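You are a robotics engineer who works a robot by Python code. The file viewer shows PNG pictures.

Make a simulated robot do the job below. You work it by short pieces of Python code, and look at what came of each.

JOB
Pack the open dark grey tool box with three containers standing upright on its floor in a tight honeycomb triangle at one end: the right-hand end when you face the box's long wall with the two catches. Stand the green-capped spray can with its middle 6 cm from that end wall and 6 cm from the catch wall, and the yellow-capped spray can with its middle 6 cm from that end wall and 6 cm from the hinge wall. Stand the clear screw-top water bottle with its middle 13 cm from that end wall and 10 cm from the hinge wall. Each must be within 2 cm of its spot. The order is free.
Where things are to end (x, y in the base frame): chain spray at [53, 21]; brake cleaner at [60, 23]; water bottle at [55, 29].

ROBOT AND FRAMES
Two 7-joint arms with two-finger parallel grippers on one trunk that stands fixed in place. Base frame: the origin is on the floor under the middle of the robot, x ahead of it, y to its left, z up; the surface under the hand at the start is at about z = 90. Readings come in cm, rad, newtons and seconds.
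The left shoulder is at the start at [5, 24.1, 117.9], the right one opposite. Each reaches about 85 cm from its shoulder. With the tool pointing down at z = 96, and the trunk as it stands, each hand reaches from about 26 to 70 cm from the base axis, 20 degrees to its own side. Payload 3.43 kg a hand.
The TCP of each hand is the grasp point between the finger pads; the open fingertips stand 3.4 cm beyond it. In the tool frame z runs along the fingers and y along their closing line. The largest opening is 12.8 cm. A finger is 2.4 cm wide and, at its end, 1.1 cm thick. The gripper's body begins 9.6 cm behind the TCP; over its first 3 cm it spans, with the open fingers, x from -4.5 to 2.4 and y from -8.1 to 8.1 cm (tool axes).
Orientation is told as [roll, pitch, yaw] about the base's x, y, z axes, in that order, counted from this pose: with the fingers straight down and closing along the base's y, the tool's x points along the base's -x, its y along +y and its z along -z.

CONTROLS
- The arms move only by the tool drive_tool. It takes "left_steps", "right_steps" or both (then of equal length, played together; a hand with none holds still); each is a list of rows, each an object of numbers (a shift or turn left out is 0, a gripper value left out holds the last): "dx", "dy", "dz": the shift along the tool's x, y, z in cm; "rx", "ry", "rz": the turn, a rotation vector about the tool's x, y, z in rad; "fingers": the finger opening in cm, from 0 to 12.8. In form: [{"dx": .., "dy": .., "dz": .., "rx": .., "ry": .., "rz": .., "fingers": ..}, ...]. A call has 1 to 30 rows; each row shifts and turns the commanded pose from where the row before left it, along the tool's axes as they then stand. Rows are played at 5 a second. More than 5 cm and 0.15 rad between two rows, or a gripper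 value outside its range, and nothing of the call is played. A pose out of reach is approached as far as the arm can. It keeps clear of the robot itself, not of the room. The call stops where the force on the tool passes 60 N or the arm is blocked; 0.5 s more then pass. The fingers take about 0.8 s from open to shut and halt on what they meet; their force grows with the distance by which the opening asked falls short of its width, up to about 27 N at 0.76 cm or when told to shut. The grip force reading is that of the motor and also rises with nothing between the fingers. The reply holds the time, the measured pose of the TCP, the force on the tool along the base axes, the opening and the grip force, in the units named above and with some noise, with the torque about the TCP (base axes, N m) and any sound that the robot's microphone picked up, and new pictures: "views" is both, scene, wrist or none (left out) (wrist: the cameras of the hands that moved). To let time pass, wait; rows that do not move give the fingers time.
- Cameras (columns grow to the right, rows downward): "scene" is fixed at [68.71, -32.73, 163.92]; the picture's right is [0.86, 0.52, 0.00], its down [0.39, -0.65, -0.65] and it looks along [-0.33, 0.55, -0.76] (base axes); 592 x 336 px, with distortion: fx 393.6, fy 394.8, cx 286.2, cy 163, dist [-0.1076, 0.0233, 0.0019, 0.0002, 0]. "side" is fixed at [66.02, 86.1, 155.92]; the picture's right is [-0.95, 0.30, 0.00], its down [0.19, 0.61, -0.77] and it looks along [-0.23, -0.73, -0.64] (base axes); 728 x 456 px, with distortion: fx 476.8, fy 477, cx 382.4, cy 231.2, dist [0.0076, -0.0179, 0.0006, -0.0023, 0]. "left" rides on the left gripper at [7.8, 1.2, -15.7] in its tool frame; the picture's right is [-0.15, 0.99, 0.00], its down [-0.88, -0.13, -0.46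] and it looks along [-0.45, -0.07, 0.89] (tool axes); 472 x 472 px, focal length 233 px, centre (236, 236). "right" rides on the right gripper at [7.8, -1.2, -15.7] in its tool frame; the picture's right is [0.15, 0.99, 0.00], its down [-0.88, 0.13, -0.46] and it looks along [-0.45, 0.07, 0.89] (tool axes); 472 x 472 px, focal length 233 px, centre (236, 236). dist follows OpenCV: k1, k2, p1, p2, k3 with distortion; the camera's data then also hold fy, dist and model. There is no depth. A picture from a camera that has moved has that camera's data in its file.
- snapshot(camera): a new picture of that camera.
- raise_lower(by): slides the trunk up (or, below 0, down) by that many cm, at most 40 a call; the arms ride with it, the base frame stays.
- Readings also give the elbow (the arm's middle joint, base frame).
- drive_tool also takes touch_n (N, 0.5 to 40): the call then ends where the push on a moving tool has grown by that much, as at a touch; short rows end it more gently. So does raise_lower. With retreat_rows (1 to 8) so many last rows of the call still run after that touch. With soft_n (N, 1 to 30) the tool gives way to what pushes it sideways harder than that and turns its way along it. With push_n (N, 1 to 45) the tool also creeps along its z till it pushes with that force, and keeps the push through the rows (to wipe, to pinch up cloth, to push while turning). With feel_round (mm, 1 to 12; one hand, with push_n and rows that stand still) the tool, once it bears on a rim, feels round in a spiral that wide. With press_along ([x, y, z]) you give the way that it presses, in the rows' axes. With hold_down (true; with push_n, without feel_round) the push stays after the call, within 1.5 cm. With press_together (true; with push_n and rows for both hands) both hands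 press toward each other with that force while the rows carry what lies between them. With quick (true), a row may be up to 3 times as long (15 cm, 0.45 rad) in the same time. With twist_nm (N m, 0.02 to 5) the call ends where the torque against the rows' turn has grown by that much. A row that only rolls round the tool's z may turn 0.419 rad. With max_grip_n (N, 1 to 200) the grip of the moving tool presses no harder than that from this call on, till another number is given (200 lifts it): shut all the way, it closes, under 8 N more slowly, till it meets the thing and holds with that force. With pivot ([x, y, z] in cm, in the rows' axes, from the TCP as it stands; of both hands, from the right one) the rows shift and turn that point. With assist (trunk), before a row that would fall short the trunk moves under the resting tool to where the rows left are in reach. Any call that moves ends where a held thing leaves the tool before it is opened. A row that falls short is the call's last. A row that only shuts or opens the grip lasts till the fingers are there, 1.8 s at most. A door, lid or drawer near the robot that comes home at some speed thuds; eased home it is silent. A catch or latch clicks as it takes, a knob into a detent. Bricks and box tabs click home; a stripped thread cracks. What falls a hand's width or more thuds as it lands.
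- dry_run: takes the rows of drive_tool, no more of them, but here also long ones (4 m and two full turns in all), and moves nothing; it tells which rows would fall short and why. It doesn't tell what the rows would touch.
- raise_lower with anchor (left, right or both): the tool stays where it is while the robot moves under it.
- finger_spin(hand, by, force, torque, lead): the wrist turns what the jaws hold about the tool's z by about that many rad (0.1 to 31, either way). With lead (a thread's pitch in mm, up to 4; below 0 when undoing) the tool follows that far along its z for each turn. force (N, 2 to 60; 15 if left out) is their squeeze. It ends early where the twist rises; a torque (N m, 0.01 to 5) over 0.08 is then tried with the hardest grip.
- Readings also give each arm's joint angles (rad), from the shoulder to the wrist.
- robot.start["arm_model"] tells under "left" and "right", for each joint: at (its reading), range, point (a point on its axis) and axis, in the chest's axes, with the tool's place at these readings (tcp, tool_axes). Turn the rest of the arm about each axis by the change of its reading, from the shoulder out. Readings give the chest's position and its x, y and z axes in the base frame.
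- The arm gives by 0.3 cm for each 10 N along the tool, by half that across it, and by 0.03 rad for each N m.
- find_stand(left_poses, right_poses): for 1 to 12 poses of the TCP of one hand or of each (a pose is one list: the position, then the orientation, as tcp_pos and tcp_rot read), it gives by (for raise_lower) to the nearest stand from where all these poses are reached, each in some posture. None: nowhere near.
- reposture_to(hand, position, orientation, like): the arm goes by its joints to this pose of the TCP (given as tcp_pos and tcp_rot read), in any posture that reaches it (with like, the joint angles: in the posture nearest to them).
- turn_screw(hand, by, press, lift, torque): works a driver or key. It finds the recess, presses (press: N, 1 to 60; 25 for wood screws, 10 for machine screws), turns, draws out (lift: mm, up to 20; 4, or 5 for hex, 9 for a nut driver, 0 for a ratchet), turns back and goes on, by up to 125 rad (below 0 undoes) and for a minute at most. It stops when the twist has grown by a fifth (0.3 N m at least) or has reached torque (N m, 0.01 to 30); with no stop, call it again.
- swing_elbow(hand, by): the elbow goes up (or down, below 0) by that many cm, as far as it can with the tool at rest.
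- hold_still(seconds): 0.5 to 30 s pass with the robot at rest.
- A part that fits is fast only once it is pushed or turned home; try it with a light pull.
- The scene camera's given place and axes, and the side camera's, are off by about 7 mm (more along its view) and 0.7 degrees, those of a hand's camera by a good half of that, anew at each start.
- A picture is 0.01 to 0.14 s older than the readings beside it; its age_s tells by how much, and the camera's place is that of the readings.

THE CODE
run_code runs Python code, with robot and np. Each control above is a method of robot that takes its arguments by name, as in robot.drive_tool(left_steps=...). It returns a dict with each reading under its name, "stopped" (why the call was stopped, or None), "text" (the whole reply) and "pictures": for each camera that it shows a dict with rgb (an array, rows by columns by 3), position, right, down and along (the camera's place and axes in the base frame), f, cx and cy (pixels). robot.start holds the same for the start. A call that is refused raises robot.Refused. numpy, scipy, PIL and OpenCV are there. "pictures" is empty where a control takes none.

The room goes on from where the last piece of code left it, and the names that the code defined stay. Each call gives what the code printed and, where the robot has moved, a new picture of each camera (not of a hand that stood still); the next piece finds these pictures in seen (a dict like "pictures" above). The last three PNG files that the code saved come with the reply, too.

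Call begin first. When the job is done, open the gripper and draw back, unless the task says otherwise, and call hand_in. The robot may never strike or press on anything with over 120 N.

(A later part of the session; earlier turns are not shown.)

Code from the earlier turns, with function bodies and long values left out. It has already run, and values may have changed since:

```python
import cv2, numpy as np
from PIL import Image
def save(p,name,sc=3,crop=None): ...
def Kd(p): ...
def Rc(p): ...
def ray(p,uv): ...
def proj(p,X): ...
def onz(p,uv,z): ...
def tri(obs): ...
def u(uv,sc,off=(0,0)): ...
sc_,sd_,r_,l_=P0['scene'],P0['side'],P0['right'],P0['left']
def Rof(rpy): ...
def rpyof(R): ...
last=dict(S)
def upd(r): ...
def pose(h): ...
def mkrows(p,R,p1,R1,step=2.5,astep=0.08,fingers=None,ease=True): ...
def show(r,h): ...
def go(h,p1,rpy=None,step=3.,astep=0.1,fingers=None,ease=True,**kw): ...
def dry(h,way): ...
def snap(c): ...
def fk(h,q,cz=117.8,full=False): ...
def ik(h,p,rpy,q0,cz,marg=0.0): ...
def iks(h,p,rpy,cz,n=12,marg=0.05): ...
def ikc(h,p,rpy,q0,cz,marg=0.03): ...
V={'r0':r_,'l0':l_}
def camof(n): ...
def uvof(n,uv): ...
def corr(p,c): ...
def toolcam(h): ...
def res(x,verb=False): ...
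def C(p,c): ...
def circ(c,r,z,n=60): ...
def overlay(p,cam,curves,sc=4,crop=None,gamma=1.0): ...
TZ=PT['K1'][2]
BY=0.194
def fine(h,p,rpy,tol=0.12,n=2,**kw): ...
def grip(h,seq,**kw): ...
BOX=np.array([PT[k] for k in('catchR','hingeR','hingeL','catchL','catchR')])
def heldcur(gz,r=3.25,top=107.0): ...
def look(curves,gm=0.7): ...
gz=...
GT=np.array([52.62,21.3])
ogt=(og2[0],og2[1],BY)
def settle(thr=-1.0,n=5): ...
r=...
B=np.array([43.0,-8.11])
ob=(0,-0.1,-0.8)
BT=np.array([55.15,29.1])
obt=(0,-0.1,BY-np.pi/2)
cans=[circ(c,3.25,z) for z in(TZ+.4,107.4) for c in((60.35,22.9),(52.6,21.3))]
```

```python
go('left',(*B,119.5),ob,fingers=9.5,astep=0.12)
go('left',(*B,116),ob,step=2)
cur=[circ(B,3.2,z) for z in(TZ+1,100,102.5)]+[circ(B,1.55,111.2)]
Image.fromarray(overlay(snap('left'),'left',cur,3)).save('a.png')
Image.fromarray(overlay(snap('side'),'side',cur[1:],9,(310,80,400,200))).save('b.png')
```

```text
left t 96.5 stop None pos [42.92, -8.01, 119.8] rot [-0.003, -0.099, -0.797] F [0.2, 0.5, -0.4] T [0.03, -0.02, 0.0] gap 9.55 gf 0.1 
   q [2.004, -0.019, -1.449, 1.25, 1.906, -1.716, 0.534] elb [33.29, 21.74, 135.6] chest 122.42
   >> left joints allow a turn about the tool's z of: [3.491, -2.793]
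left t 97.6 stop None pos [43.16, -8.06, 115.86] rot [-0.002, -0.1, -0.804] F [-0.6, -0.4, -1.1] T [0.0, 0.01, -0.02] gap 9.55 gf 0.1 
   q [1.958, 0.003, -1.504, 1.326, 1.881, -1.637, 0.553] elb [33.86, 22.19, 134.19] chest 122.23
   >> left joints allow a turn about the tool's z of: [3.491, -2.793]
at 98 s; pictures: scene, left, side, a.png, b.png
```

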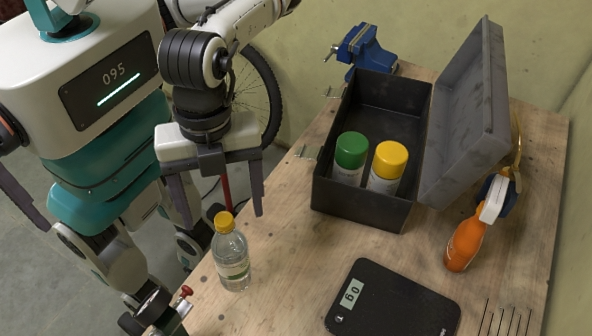

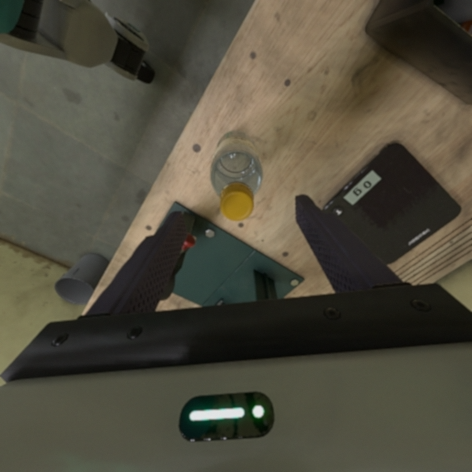

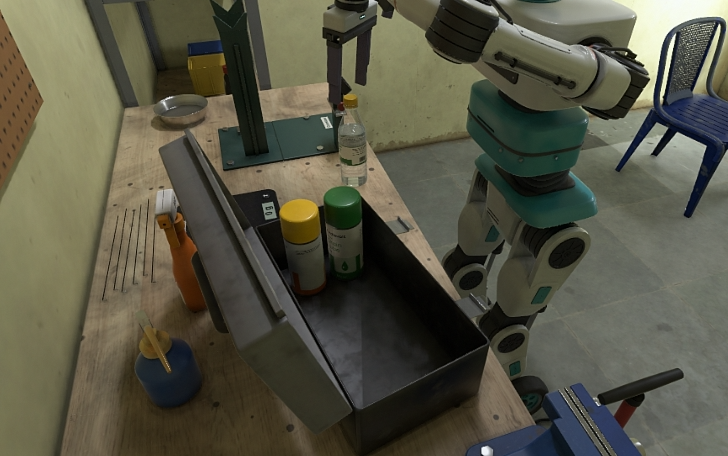

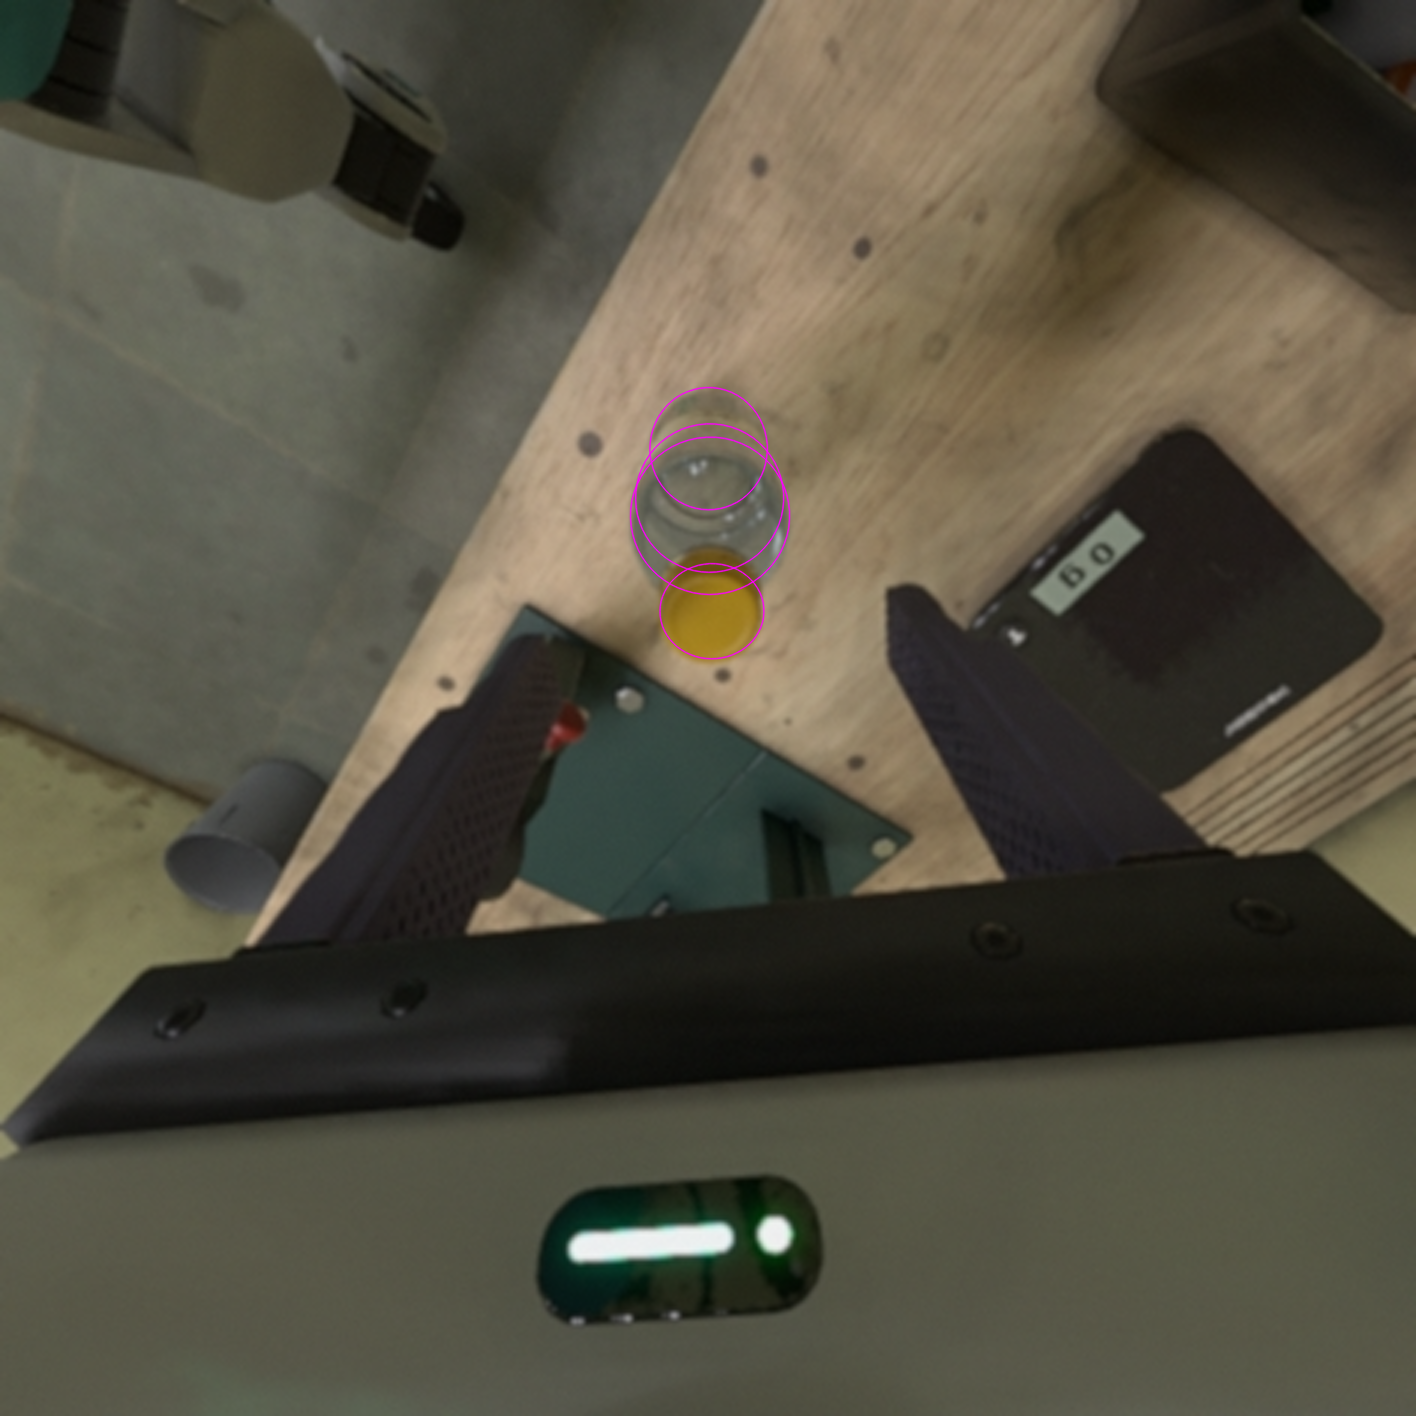

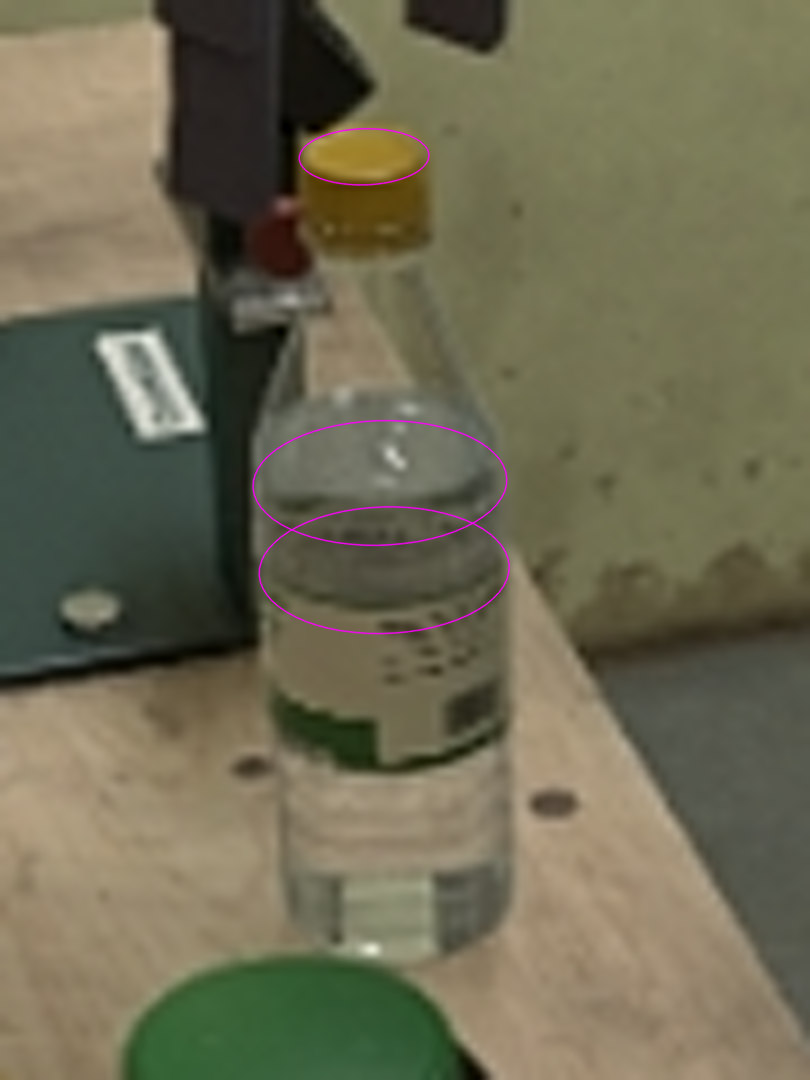

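```python
r=go('left',(*B,105),ob,step=2,touch_n=5)
if not r['stopped']: r=go('left',(*B,102.8),ob,step=0.5,touch_n=3)
r=upd(robot.hold_still(seconds=0.6));show(r,'left')
Image.fromarray(overlay(snap('left'),'left',cur,3)).save('a.png')
save(snap('scene'),'b.png',6,(150,130,320,310))
```

```text
left t 102.3 stop None pos [42.95, -8.15, 105.0] rot [0.004, -0.103, -0.802] F [-0.9, -0.2, 0.9] T [-0.03, -0.04, 0.0] gap 9.55 gf 0.1 
   q [1.785, 0.028, -1.63, 1.475, 1.726, -1.459, 0.642] elb [35.4, 23.08, 129.08] chest 122.51
   >> left joints allow a turn about the tool's z of: [3.665, -2.443]
left t 104.1 stop None pos [43.01, -8.21, 102.69] rot [0.004, -0.103, -0.802] F [0.0, -0.4, 0.4] T [0.0, 0.0, -0.03] gap 9.55 gf 0.1 
   q [1.749, 0.03, -1.655, 1.487, 1.689, -1.428, 0.651] elb [35.33, 23.1, 127.69] chest 122.51
   >> left joints allow a turn about the tool's z of: [3.665, -2.618]
left t 104.7 stop None pos [43.01, -8.21, 102.7] rot [0.004, -0.103, -0.802] F [-0.7, 0.5, 0.3] T [0.0, 0.0, 0.01] gap 9.55 gf 0.0 
   q [1.749, 0.03, -1.655, 1.487, 1.689, -1.428, 0.651] elb [35.33, 23.1, 127.69] chest 122.51
at 105 s; pictures: scene, left, side, a.png, b.png
```

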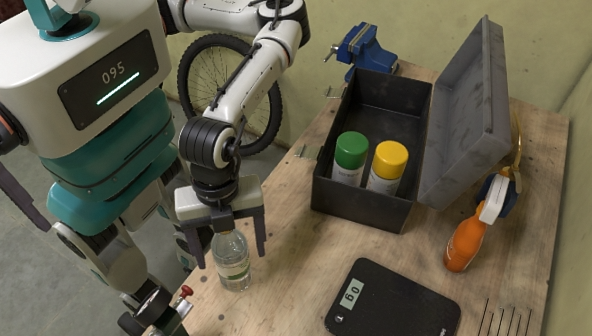

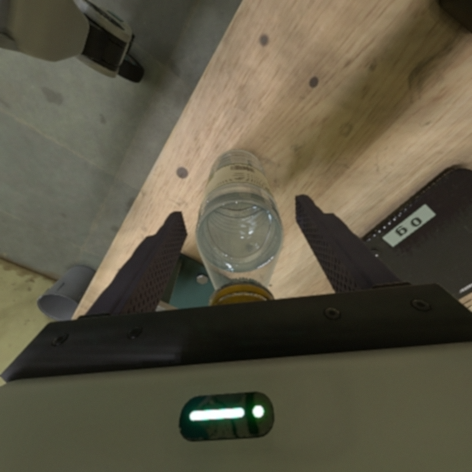

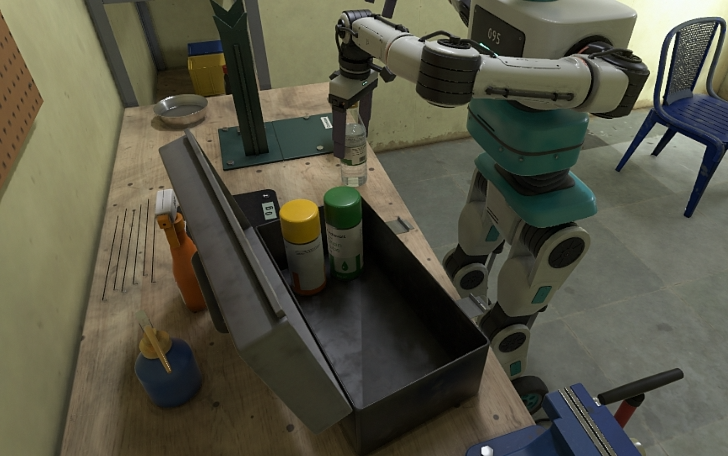

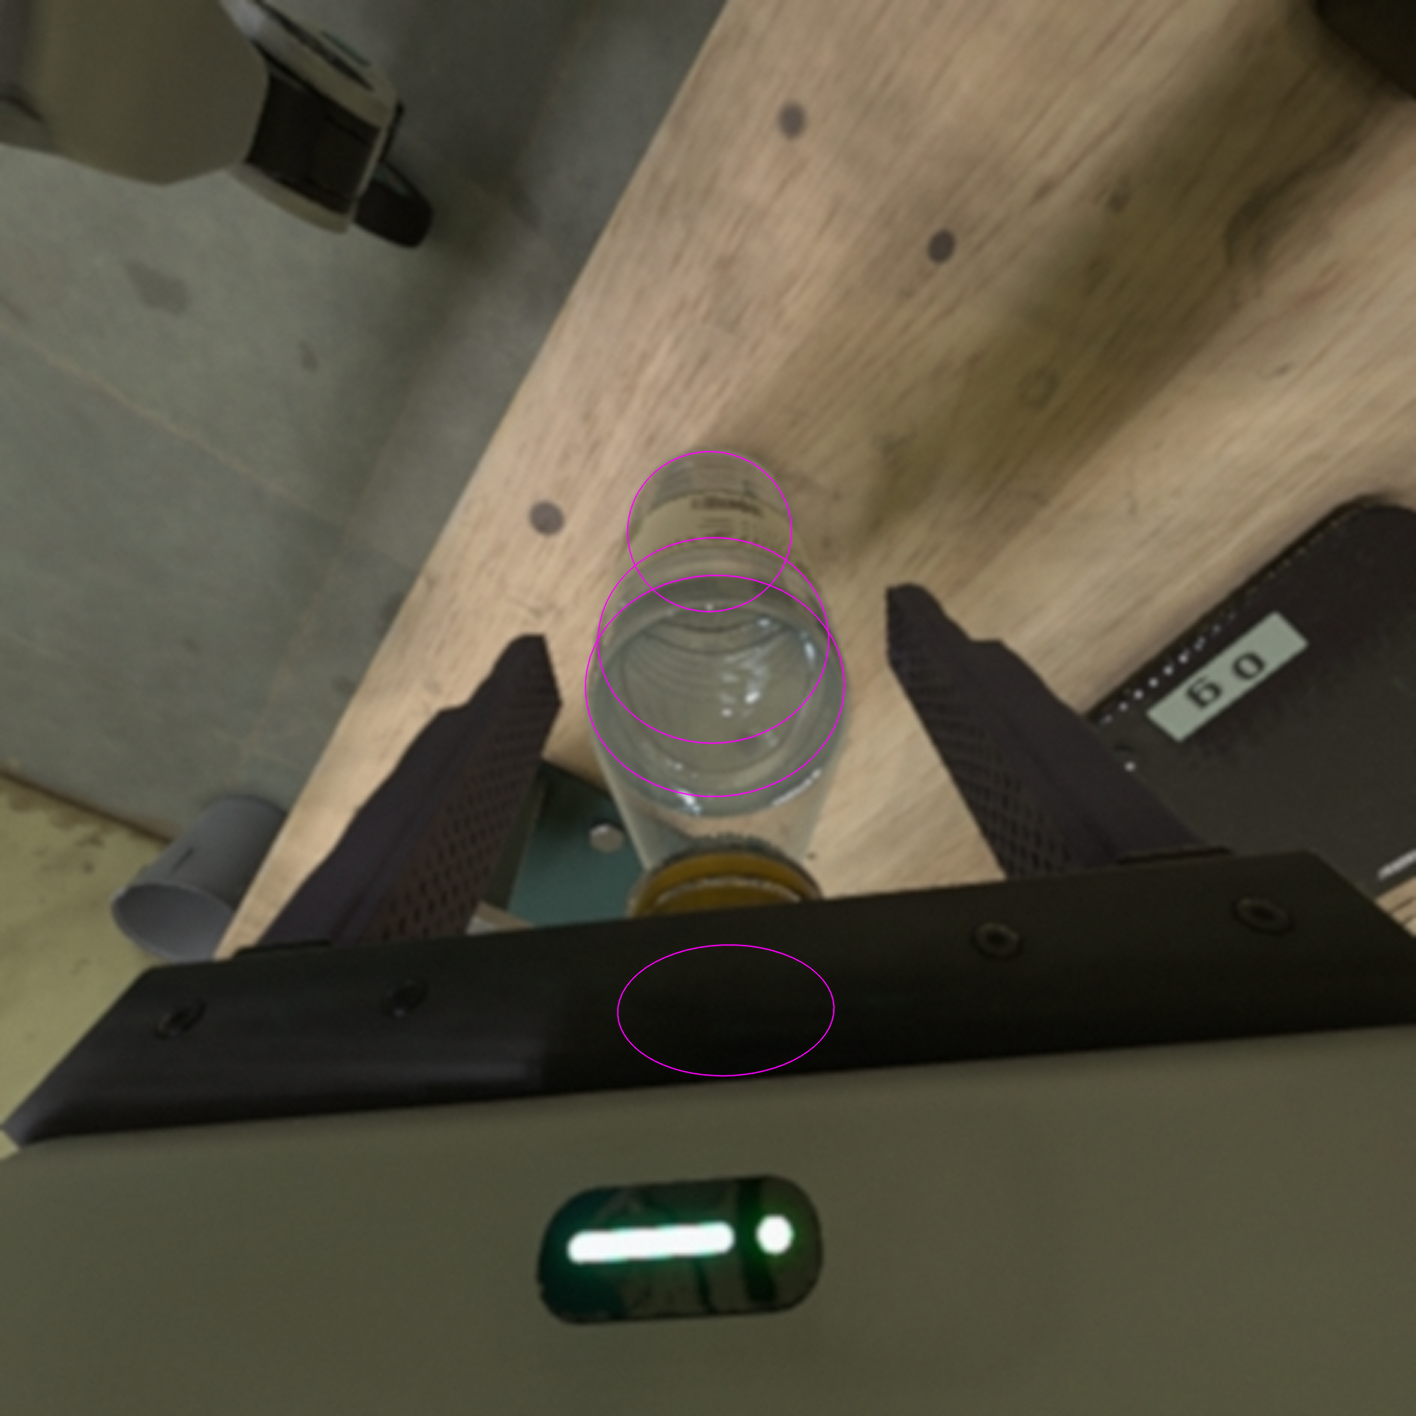

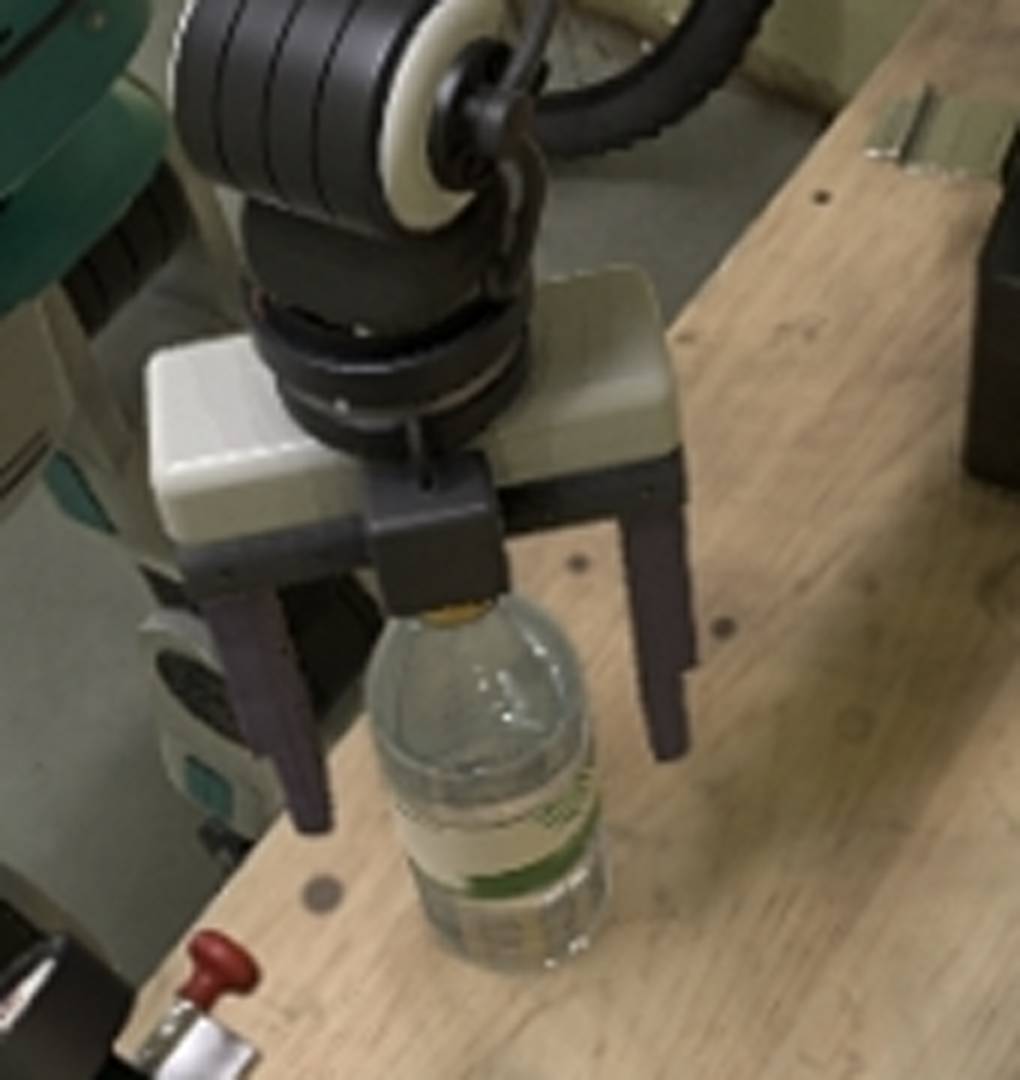

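```python
grip('left',[8.5,7.5,7.0])
grip('left',[0,0,0],max_grip_n=18)
GP=pose('left');gz=GP[0][2];ob2=tuple(last['left_tcp_rot'])
go('left',GP[0]+[0,0,2],None,step=0.8)
r=upd(robot.hold_still(seconds=1.0));show(r,'left')
def bcur():
    P=pose('left')[0];dz=P[2]-gz
    return [circ(P,3.2,z+dz) for z in(TZ+1,102.5)]
Image.fromarray(overlay(snap('left'),'left',bcur(),3)).save('a.png')
```

```text
left t 105.8 stop None pos [43.02, -8.21, 102.71] rot [0.004, -0.103, -0.802] F [0.5, -0.4, 0.9] T [0.01, 0.05, 0.03] gap 7.04 gf 0.1 
   q [1.749, 0.03, -1.655, 1.487, 1.689, -1.428, 0.651] elb [35.33, 23.1, 127.69] chest 122.51
   >> left joints allow a turn about the tool's z of: [3.665, -2.618]
left t 107.0 stop None pos [43.01, -8.22, 102.7] rot [0.002, -0.101, -0.799] F [0.1, -0.3, 0.0] T [0.0, 0.03, 0.03] gap 5.99 gf 14.8 
   q [1.749, 0.03, -1.655, 1.485, 1.691, -1.429, 0.651] elb [35.33, 23.1, 127.69] chest 122.51
   >> left joints allow a turn about the tool's z of: [3.665, -2.618]
left t 108.1 stop None pos [43.12, -8.13, 104.81] rot [0.003, -0.102, -0.8] F [0.5, -0.3, -4.7] T [0.0, -0.01, 0.0] gap 5.99 gf 15.2 
   q [1.775, 0.031, -1.623, 1.477, 1.716, -1.463, 0.642] elb [35.39, 23.44, 128.42] chest 122.51
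   >> left joints allow a turn about the tool's z of: [3.665, -2.443]
left t 109.1 stop None pos [43.12, -8.15, 104.78] rot [0.003, -0.102, -0.8] F [-0.2, 0.4, -3.7] T [0.01, -0.02, 0.0] gap 5.99 gf 14.8 
   q [1.775, 0.03, -1.625, 1.477, 1.716, -1.463, 0.642] elb [35.39, 23.44, 128.42] chest 122.51
at 109 s; pictures: scene, left, side, a.png
```

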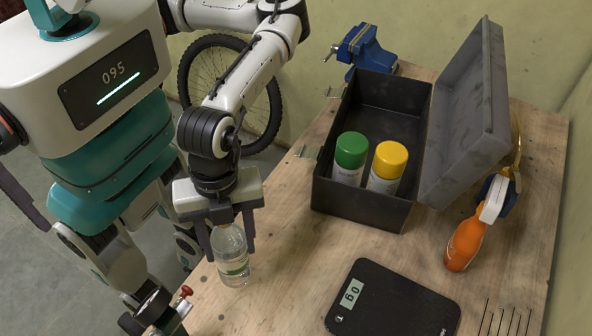

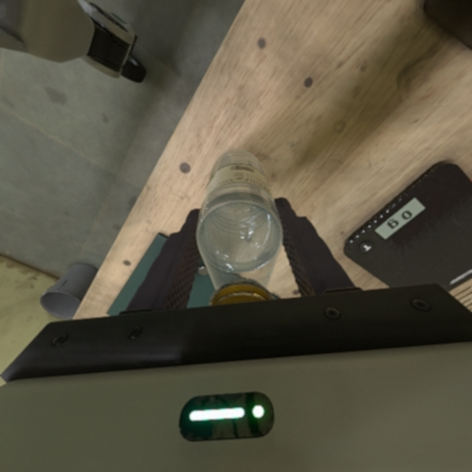

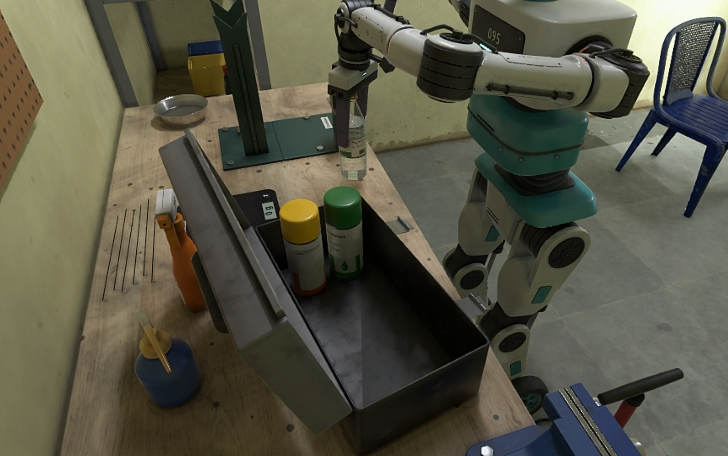

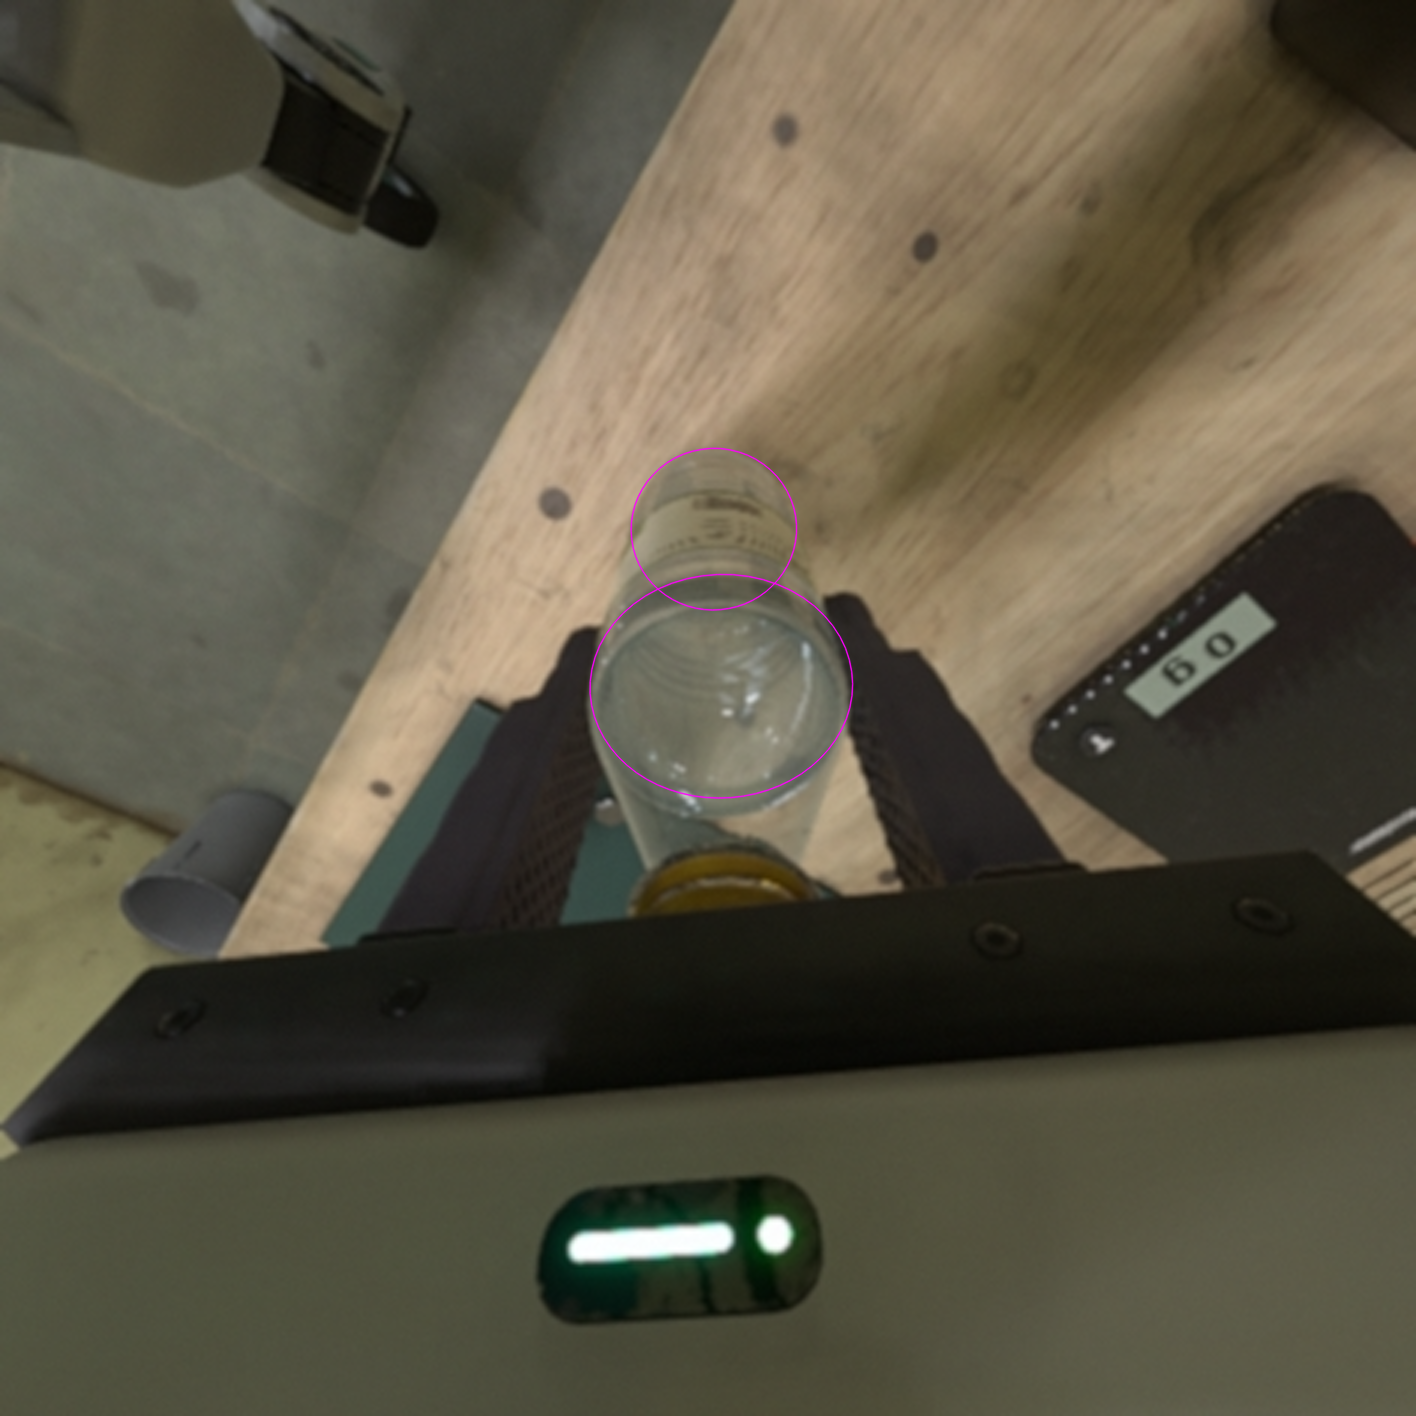

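```python
obt=(ob2[0],ob2[1],BY-np.pi/2)
ok=True
for p,o in [((*B,119.5),ob2),((42,29,119.5),(ob2[0],ob2[1],-1.2)),((BT[0]-0.2,BT[1]+1.0,119.5),obt)]:
    r=go('left',p,o,step=2.0)
    if r['stopped'] or r['left_force'][2]>-2: ok=False;break
r=upd(robot.hold_still(seconds=1.0));show(r,'left')
look(bcur()+[circ(BT,3.2,TZ+.4),BOX])
```

```text
left t 111.8 stop None pos [43.1, -7.91, 119.44] rot [0.003, -0.102, -0.8] F [0.0, 0.2, -4.5] T [0.0, -0.02, -0.01] gap 5.99 gf 14.6 
   q [1.998, -0.016, -1.447, 1.26, 1.897, -1.712, 0.538] elb [33.29, 21.66, 135.35] chest 122.48
   >> left joints allow a turn about the tool's z of: [3.491, -2.793]
left t 117.9 stop None pos [41.7, 28.94, 119.48] rot [-0.003, -0.101, -1.197] F [0.1, -0.5, -4.6] T [0.0, -0.02, 0.0] gap 5.99 gf 14.8 
   q [1.965, 1.023, -1.405, 1.756, 1.936, -1.92, -0.356] elb [21.38, 49.39, 129.49] chest 122.36
   >> left joints allow a turn about the tool's z of: [2.618, -3.491]
left t 120.4 stop None pos [55.12, 30.03, 119.47] rot [0.001, -0.101, -1.372] F [-0.3, 0.1, -4.6] T [0.0, -0.01, 0.02] gap 5.99 gf 14.7 
   q [1.943, 0.689, -1.531, 1.093, 1.791, -1.883, -0.911] elb [28.62, 42.26, 131.83] chest 122.53
   >> left joints allow a turn about the tool's z of: [2.094, -4.014]
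left t 121.4 stop None pos [55.1, 30.04, 119.5] rot [0.004, -0.102, -1.374] F [-0.4, 0.5, -3.4] T [0.02, -0.01, -0.01] gap 5.99 gf 15.3 
   q [1.943, 0.691, -1.531, 1.093, 1.791, -1.883, -0.909] elb [28.62, 42.26, 131.83] chest 122.53
at 121 s; pictures: scene, left, side, a.png, b.png, c.png
```

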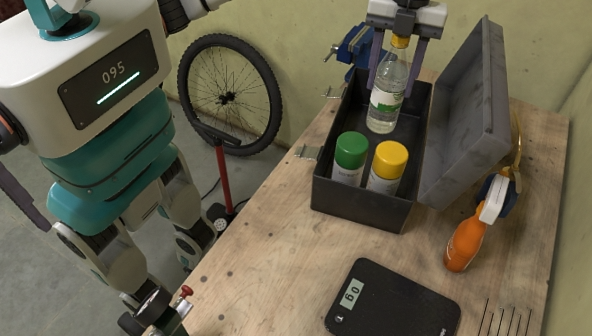

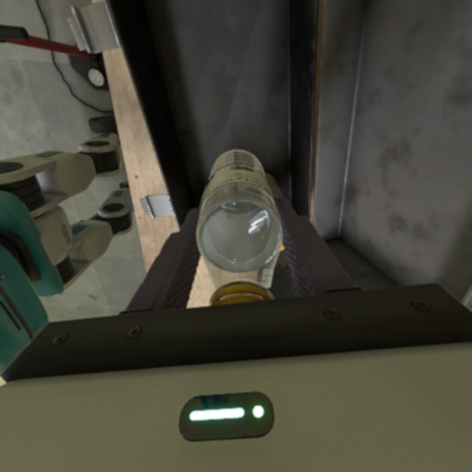

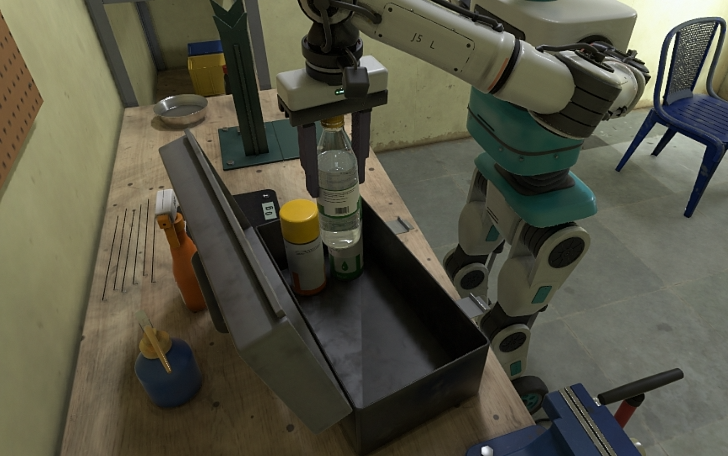

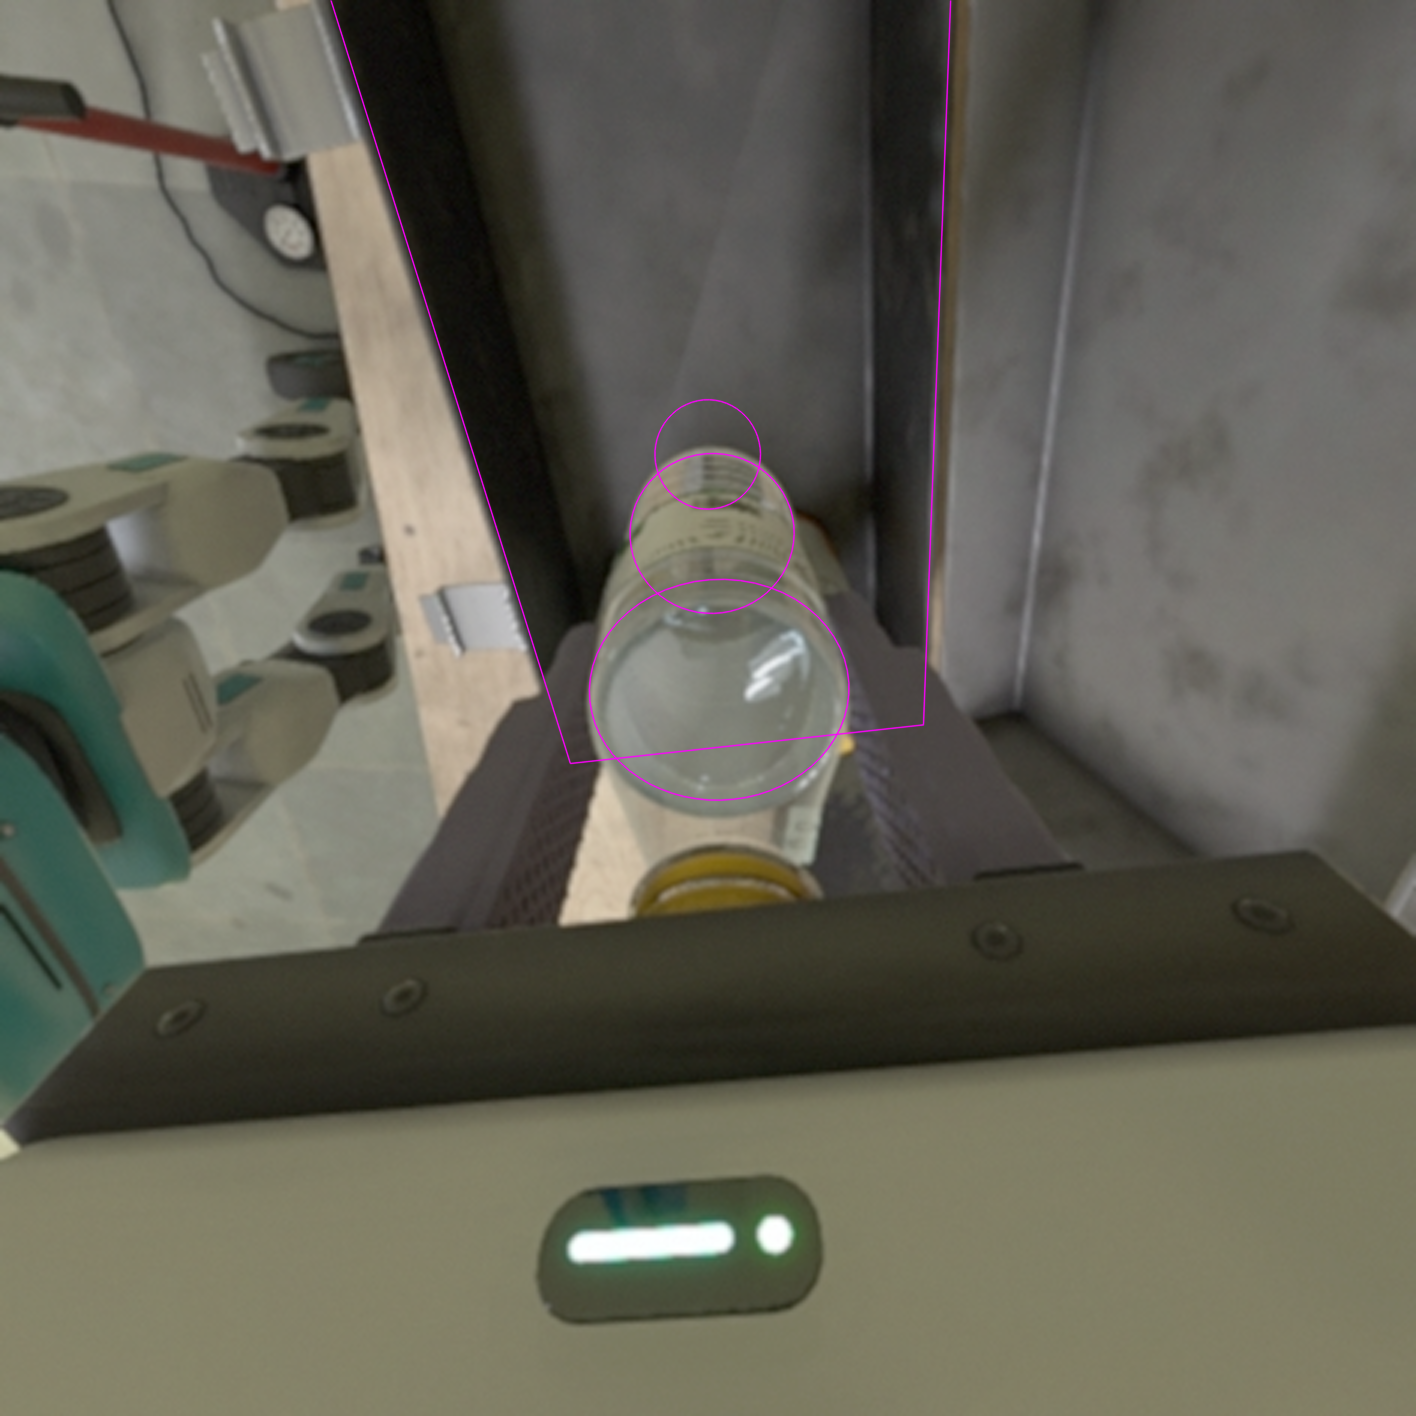

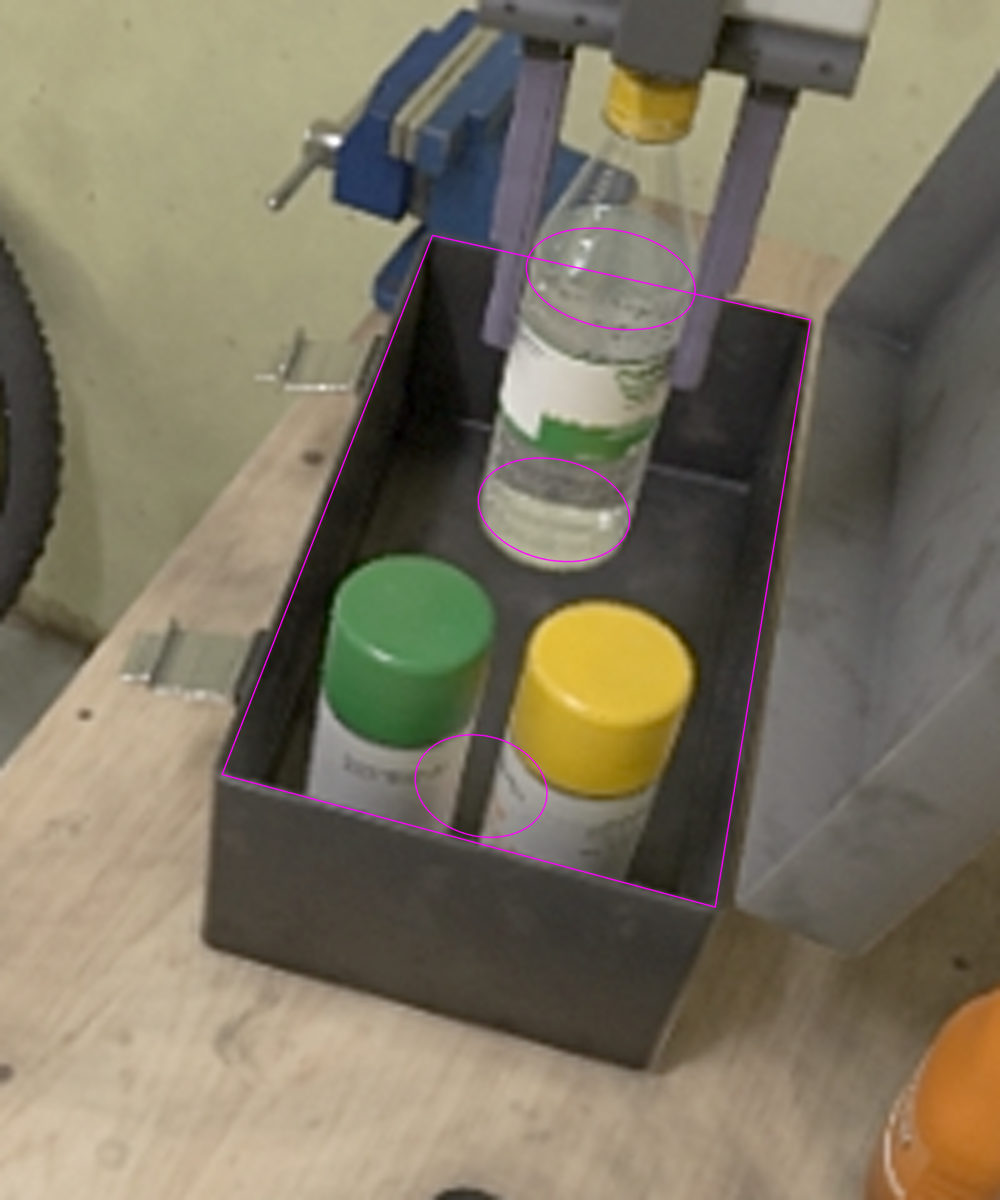

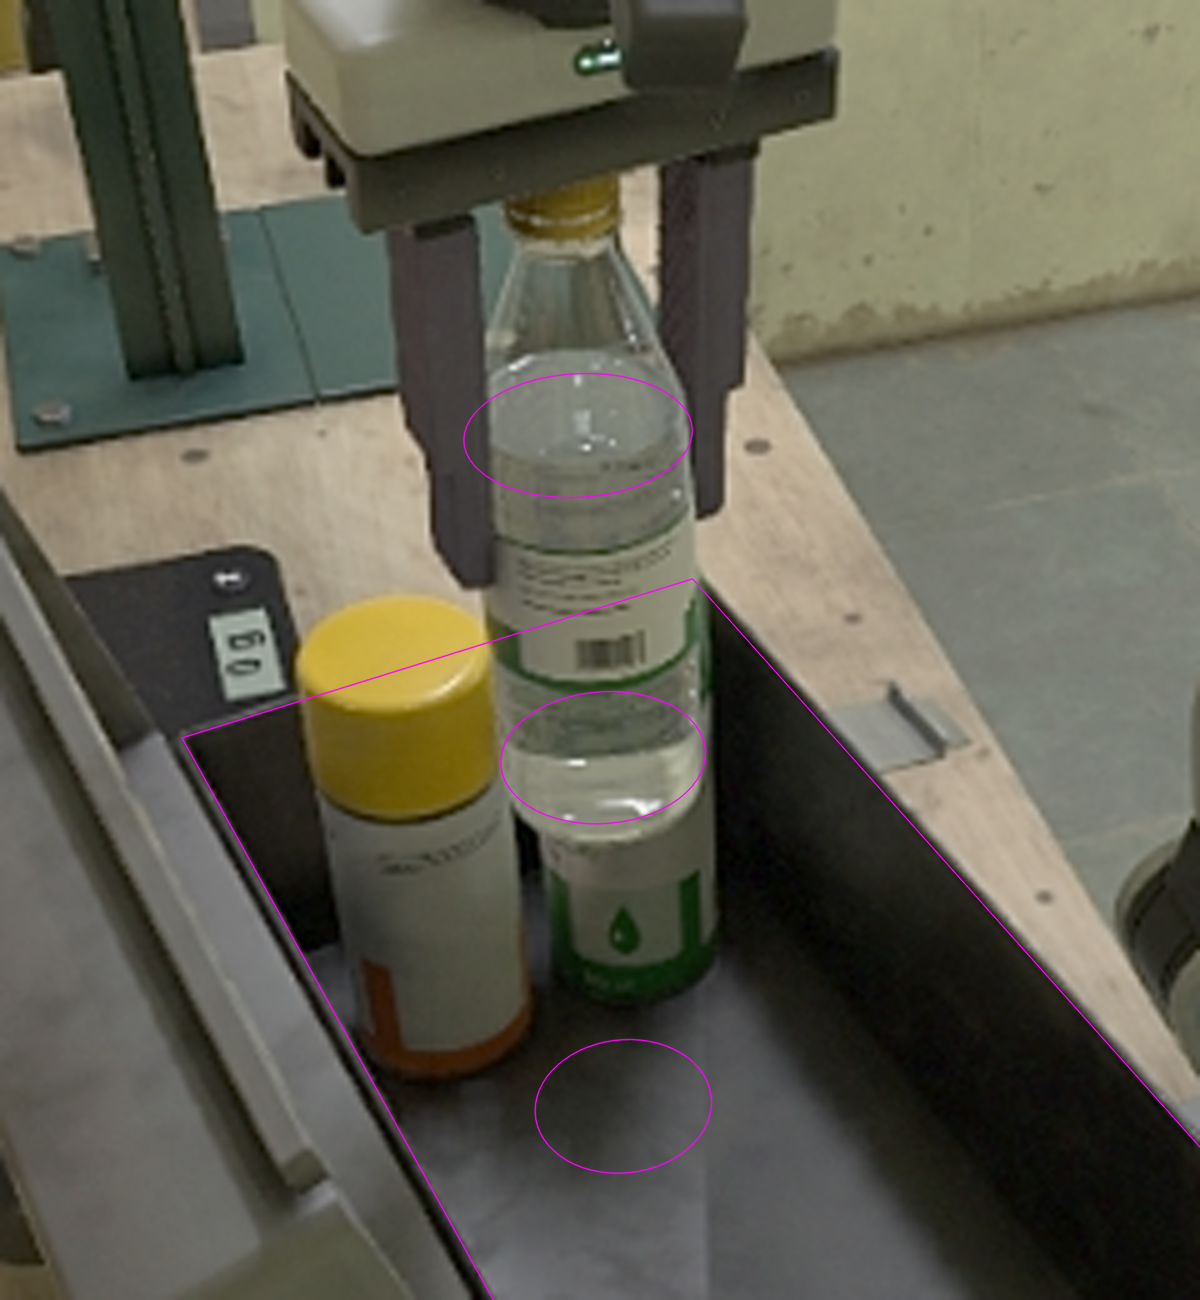

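```python
BT=np.array([55.2,29.0])
r=go('left',(*BT,gz+1.8),obt,step=2,touch_n=4)
if not r['stopped']:
    r=go('left',(*BT,gz-0.5),obt,step=0.15,ease=False,touch_n=3.5)
r=upd(robot.hold_still(seconds=0.8));show(r,'left');print(gz)
```

```text
left t 127.8 stop None pos [55.09, 29.02, 104.58] rot [0.006, -0.099, -1.382] F [1.5, 0.9, -3.9] T [0.01, 0.02, 0.02] gap 5.99 gf 14.6 
   q [1.71, 0.799, -1.611, 1.335, 1.726, -1.581, -0.84] elb [27.55, 45.04, 125.51] chest 122.22
   >> left joints allow a turn about the tool's z of: [2.094, -3.84]
left t 130.6 stop stopped in row 12 (left hand): the force on the tool changed by as much as was asked; the commanded pose now lies on the row's line, as far along as the tool got pos [55.27, 29.16, 103.19] rot [0.002, -0.101, -1.381] F [-0.6, -0.6, -3.1] T [0.02, 0.0, 0.0] gap 5.99 gf 15.2 
   q [1.684, 0.798, -1.611, 1.33, 1.714, -1.562, -0.846] elb [27.79, 44.91, 124.77] chest 122.21
   >> left joints allow a turn about the tool's z of: [2.094, -3.84]
   >> stopped in row 12 (left hand): the force on the tool changed by as much as was asked; the commanded pose now lies on the row's line, as far along as the tool got
left t 131.4 stop None pos [55.23, 29.14, 103.2] rot [0.0, -0.102, -1.371] F [0.4, -1.1, -2.2] T [0.01, -0.01, 0.02] gap 5.99 gf 14.8 
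   q [1.684, 0.798, -1.611, 1.333, 1.714, -1.562, -0.834] elb [27.79, 44.91, 124.77] chest 122.21
102.7
at 131 s; pictures: scene, left, side
```

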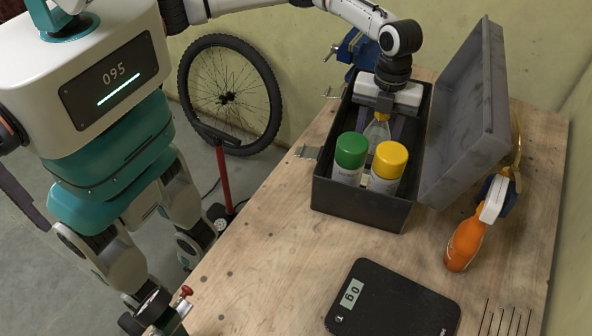

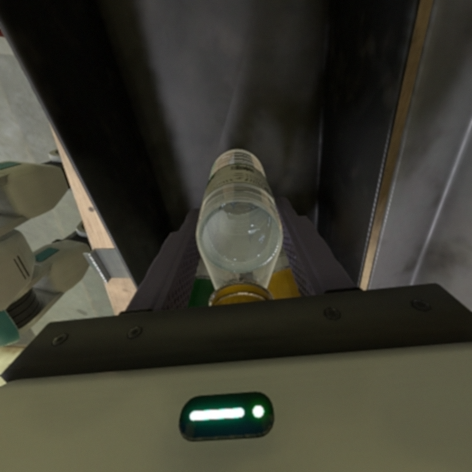

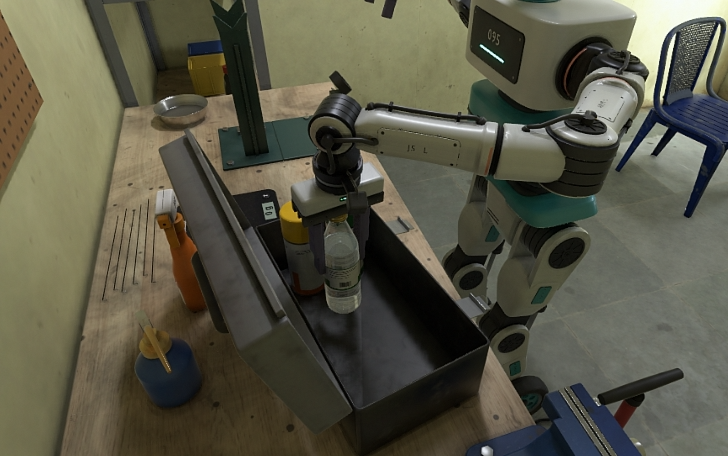

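```python
if settle():
    grip('left',[6.3,6.7,7.3,8.4,8.4])
    r=upd(robot.hold_still(seconds=0.8));show(r,'left')
    if r['left_finger_gap']>8:
        P=pose('left')[0]
        go('left',(P[0],P[1],119.5),None,step=1.8)
```

```text
left t 131.9 stop None pos [55.22, 29.13, 103.19] rot [-0.001, -0.1, -1.373] F [-0.6, 0.4, -0.1] T [0.01, 0.05, -0.01] gap 5.99 gf 15.1 
   q [1.684, 0.798, -1.611, 1.333, 1.712, -1.56, -0.834] elb [27.79, 44.91, 124.77] chest 122.22
   >> left joints allow a turn about the tool's z of: [2.094, -3.84]
F [0.9, 0.1, -0.4] [55.22, 29.13, 103.19]
left t 134.7 stop None pos [55.23, 29.12, 103.21] rot [0.0, -0.102, -1.371] F [0.2, 0.4, -0.1] T [0.0, 0.01, 0.02] gap 8.39 gf 0.0 
   q [1.684, 0.798, -1.609, 1.333, 1.714, -1.562, -0.836] elb [27.98, 44.89, 124.73] chest 122.26
   >> left joints allow a turn about the tool's z of: [2.094, -3.84]
left t 135.5 stop None pos [55.23, 29.12, 103.2] rot [0.0, -0.102, -1.371] F [0.3, -0.1, -0.4] T [0.02, 0.02, -0.07] gap 8.39 gf 0.0 
   q [1.684, 0.798, -1.609, 1.333, 1.714, -1.562, -0.836] elb [27.98, 44.89, 124.73] chest 122.26
left t 138.6 stop None pos [55.15, 29.1, 119.43] rot [0.001, -0.103, -1.374] F [-0.7, 0.3, 0.4] T [-0.04, -0.02, -0.03] gap 8.39 gf 0.1 
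   q [1.929, 0.67, -1.506, 1.091, 1.78, -1.89, -0.888] elb [29.17, 41.65, 131.41] chest 122.34
   >> left joints allow a turn about the tool's z of: [2.094, -4.014]
at 139 s; pictures: scene, left, side
```

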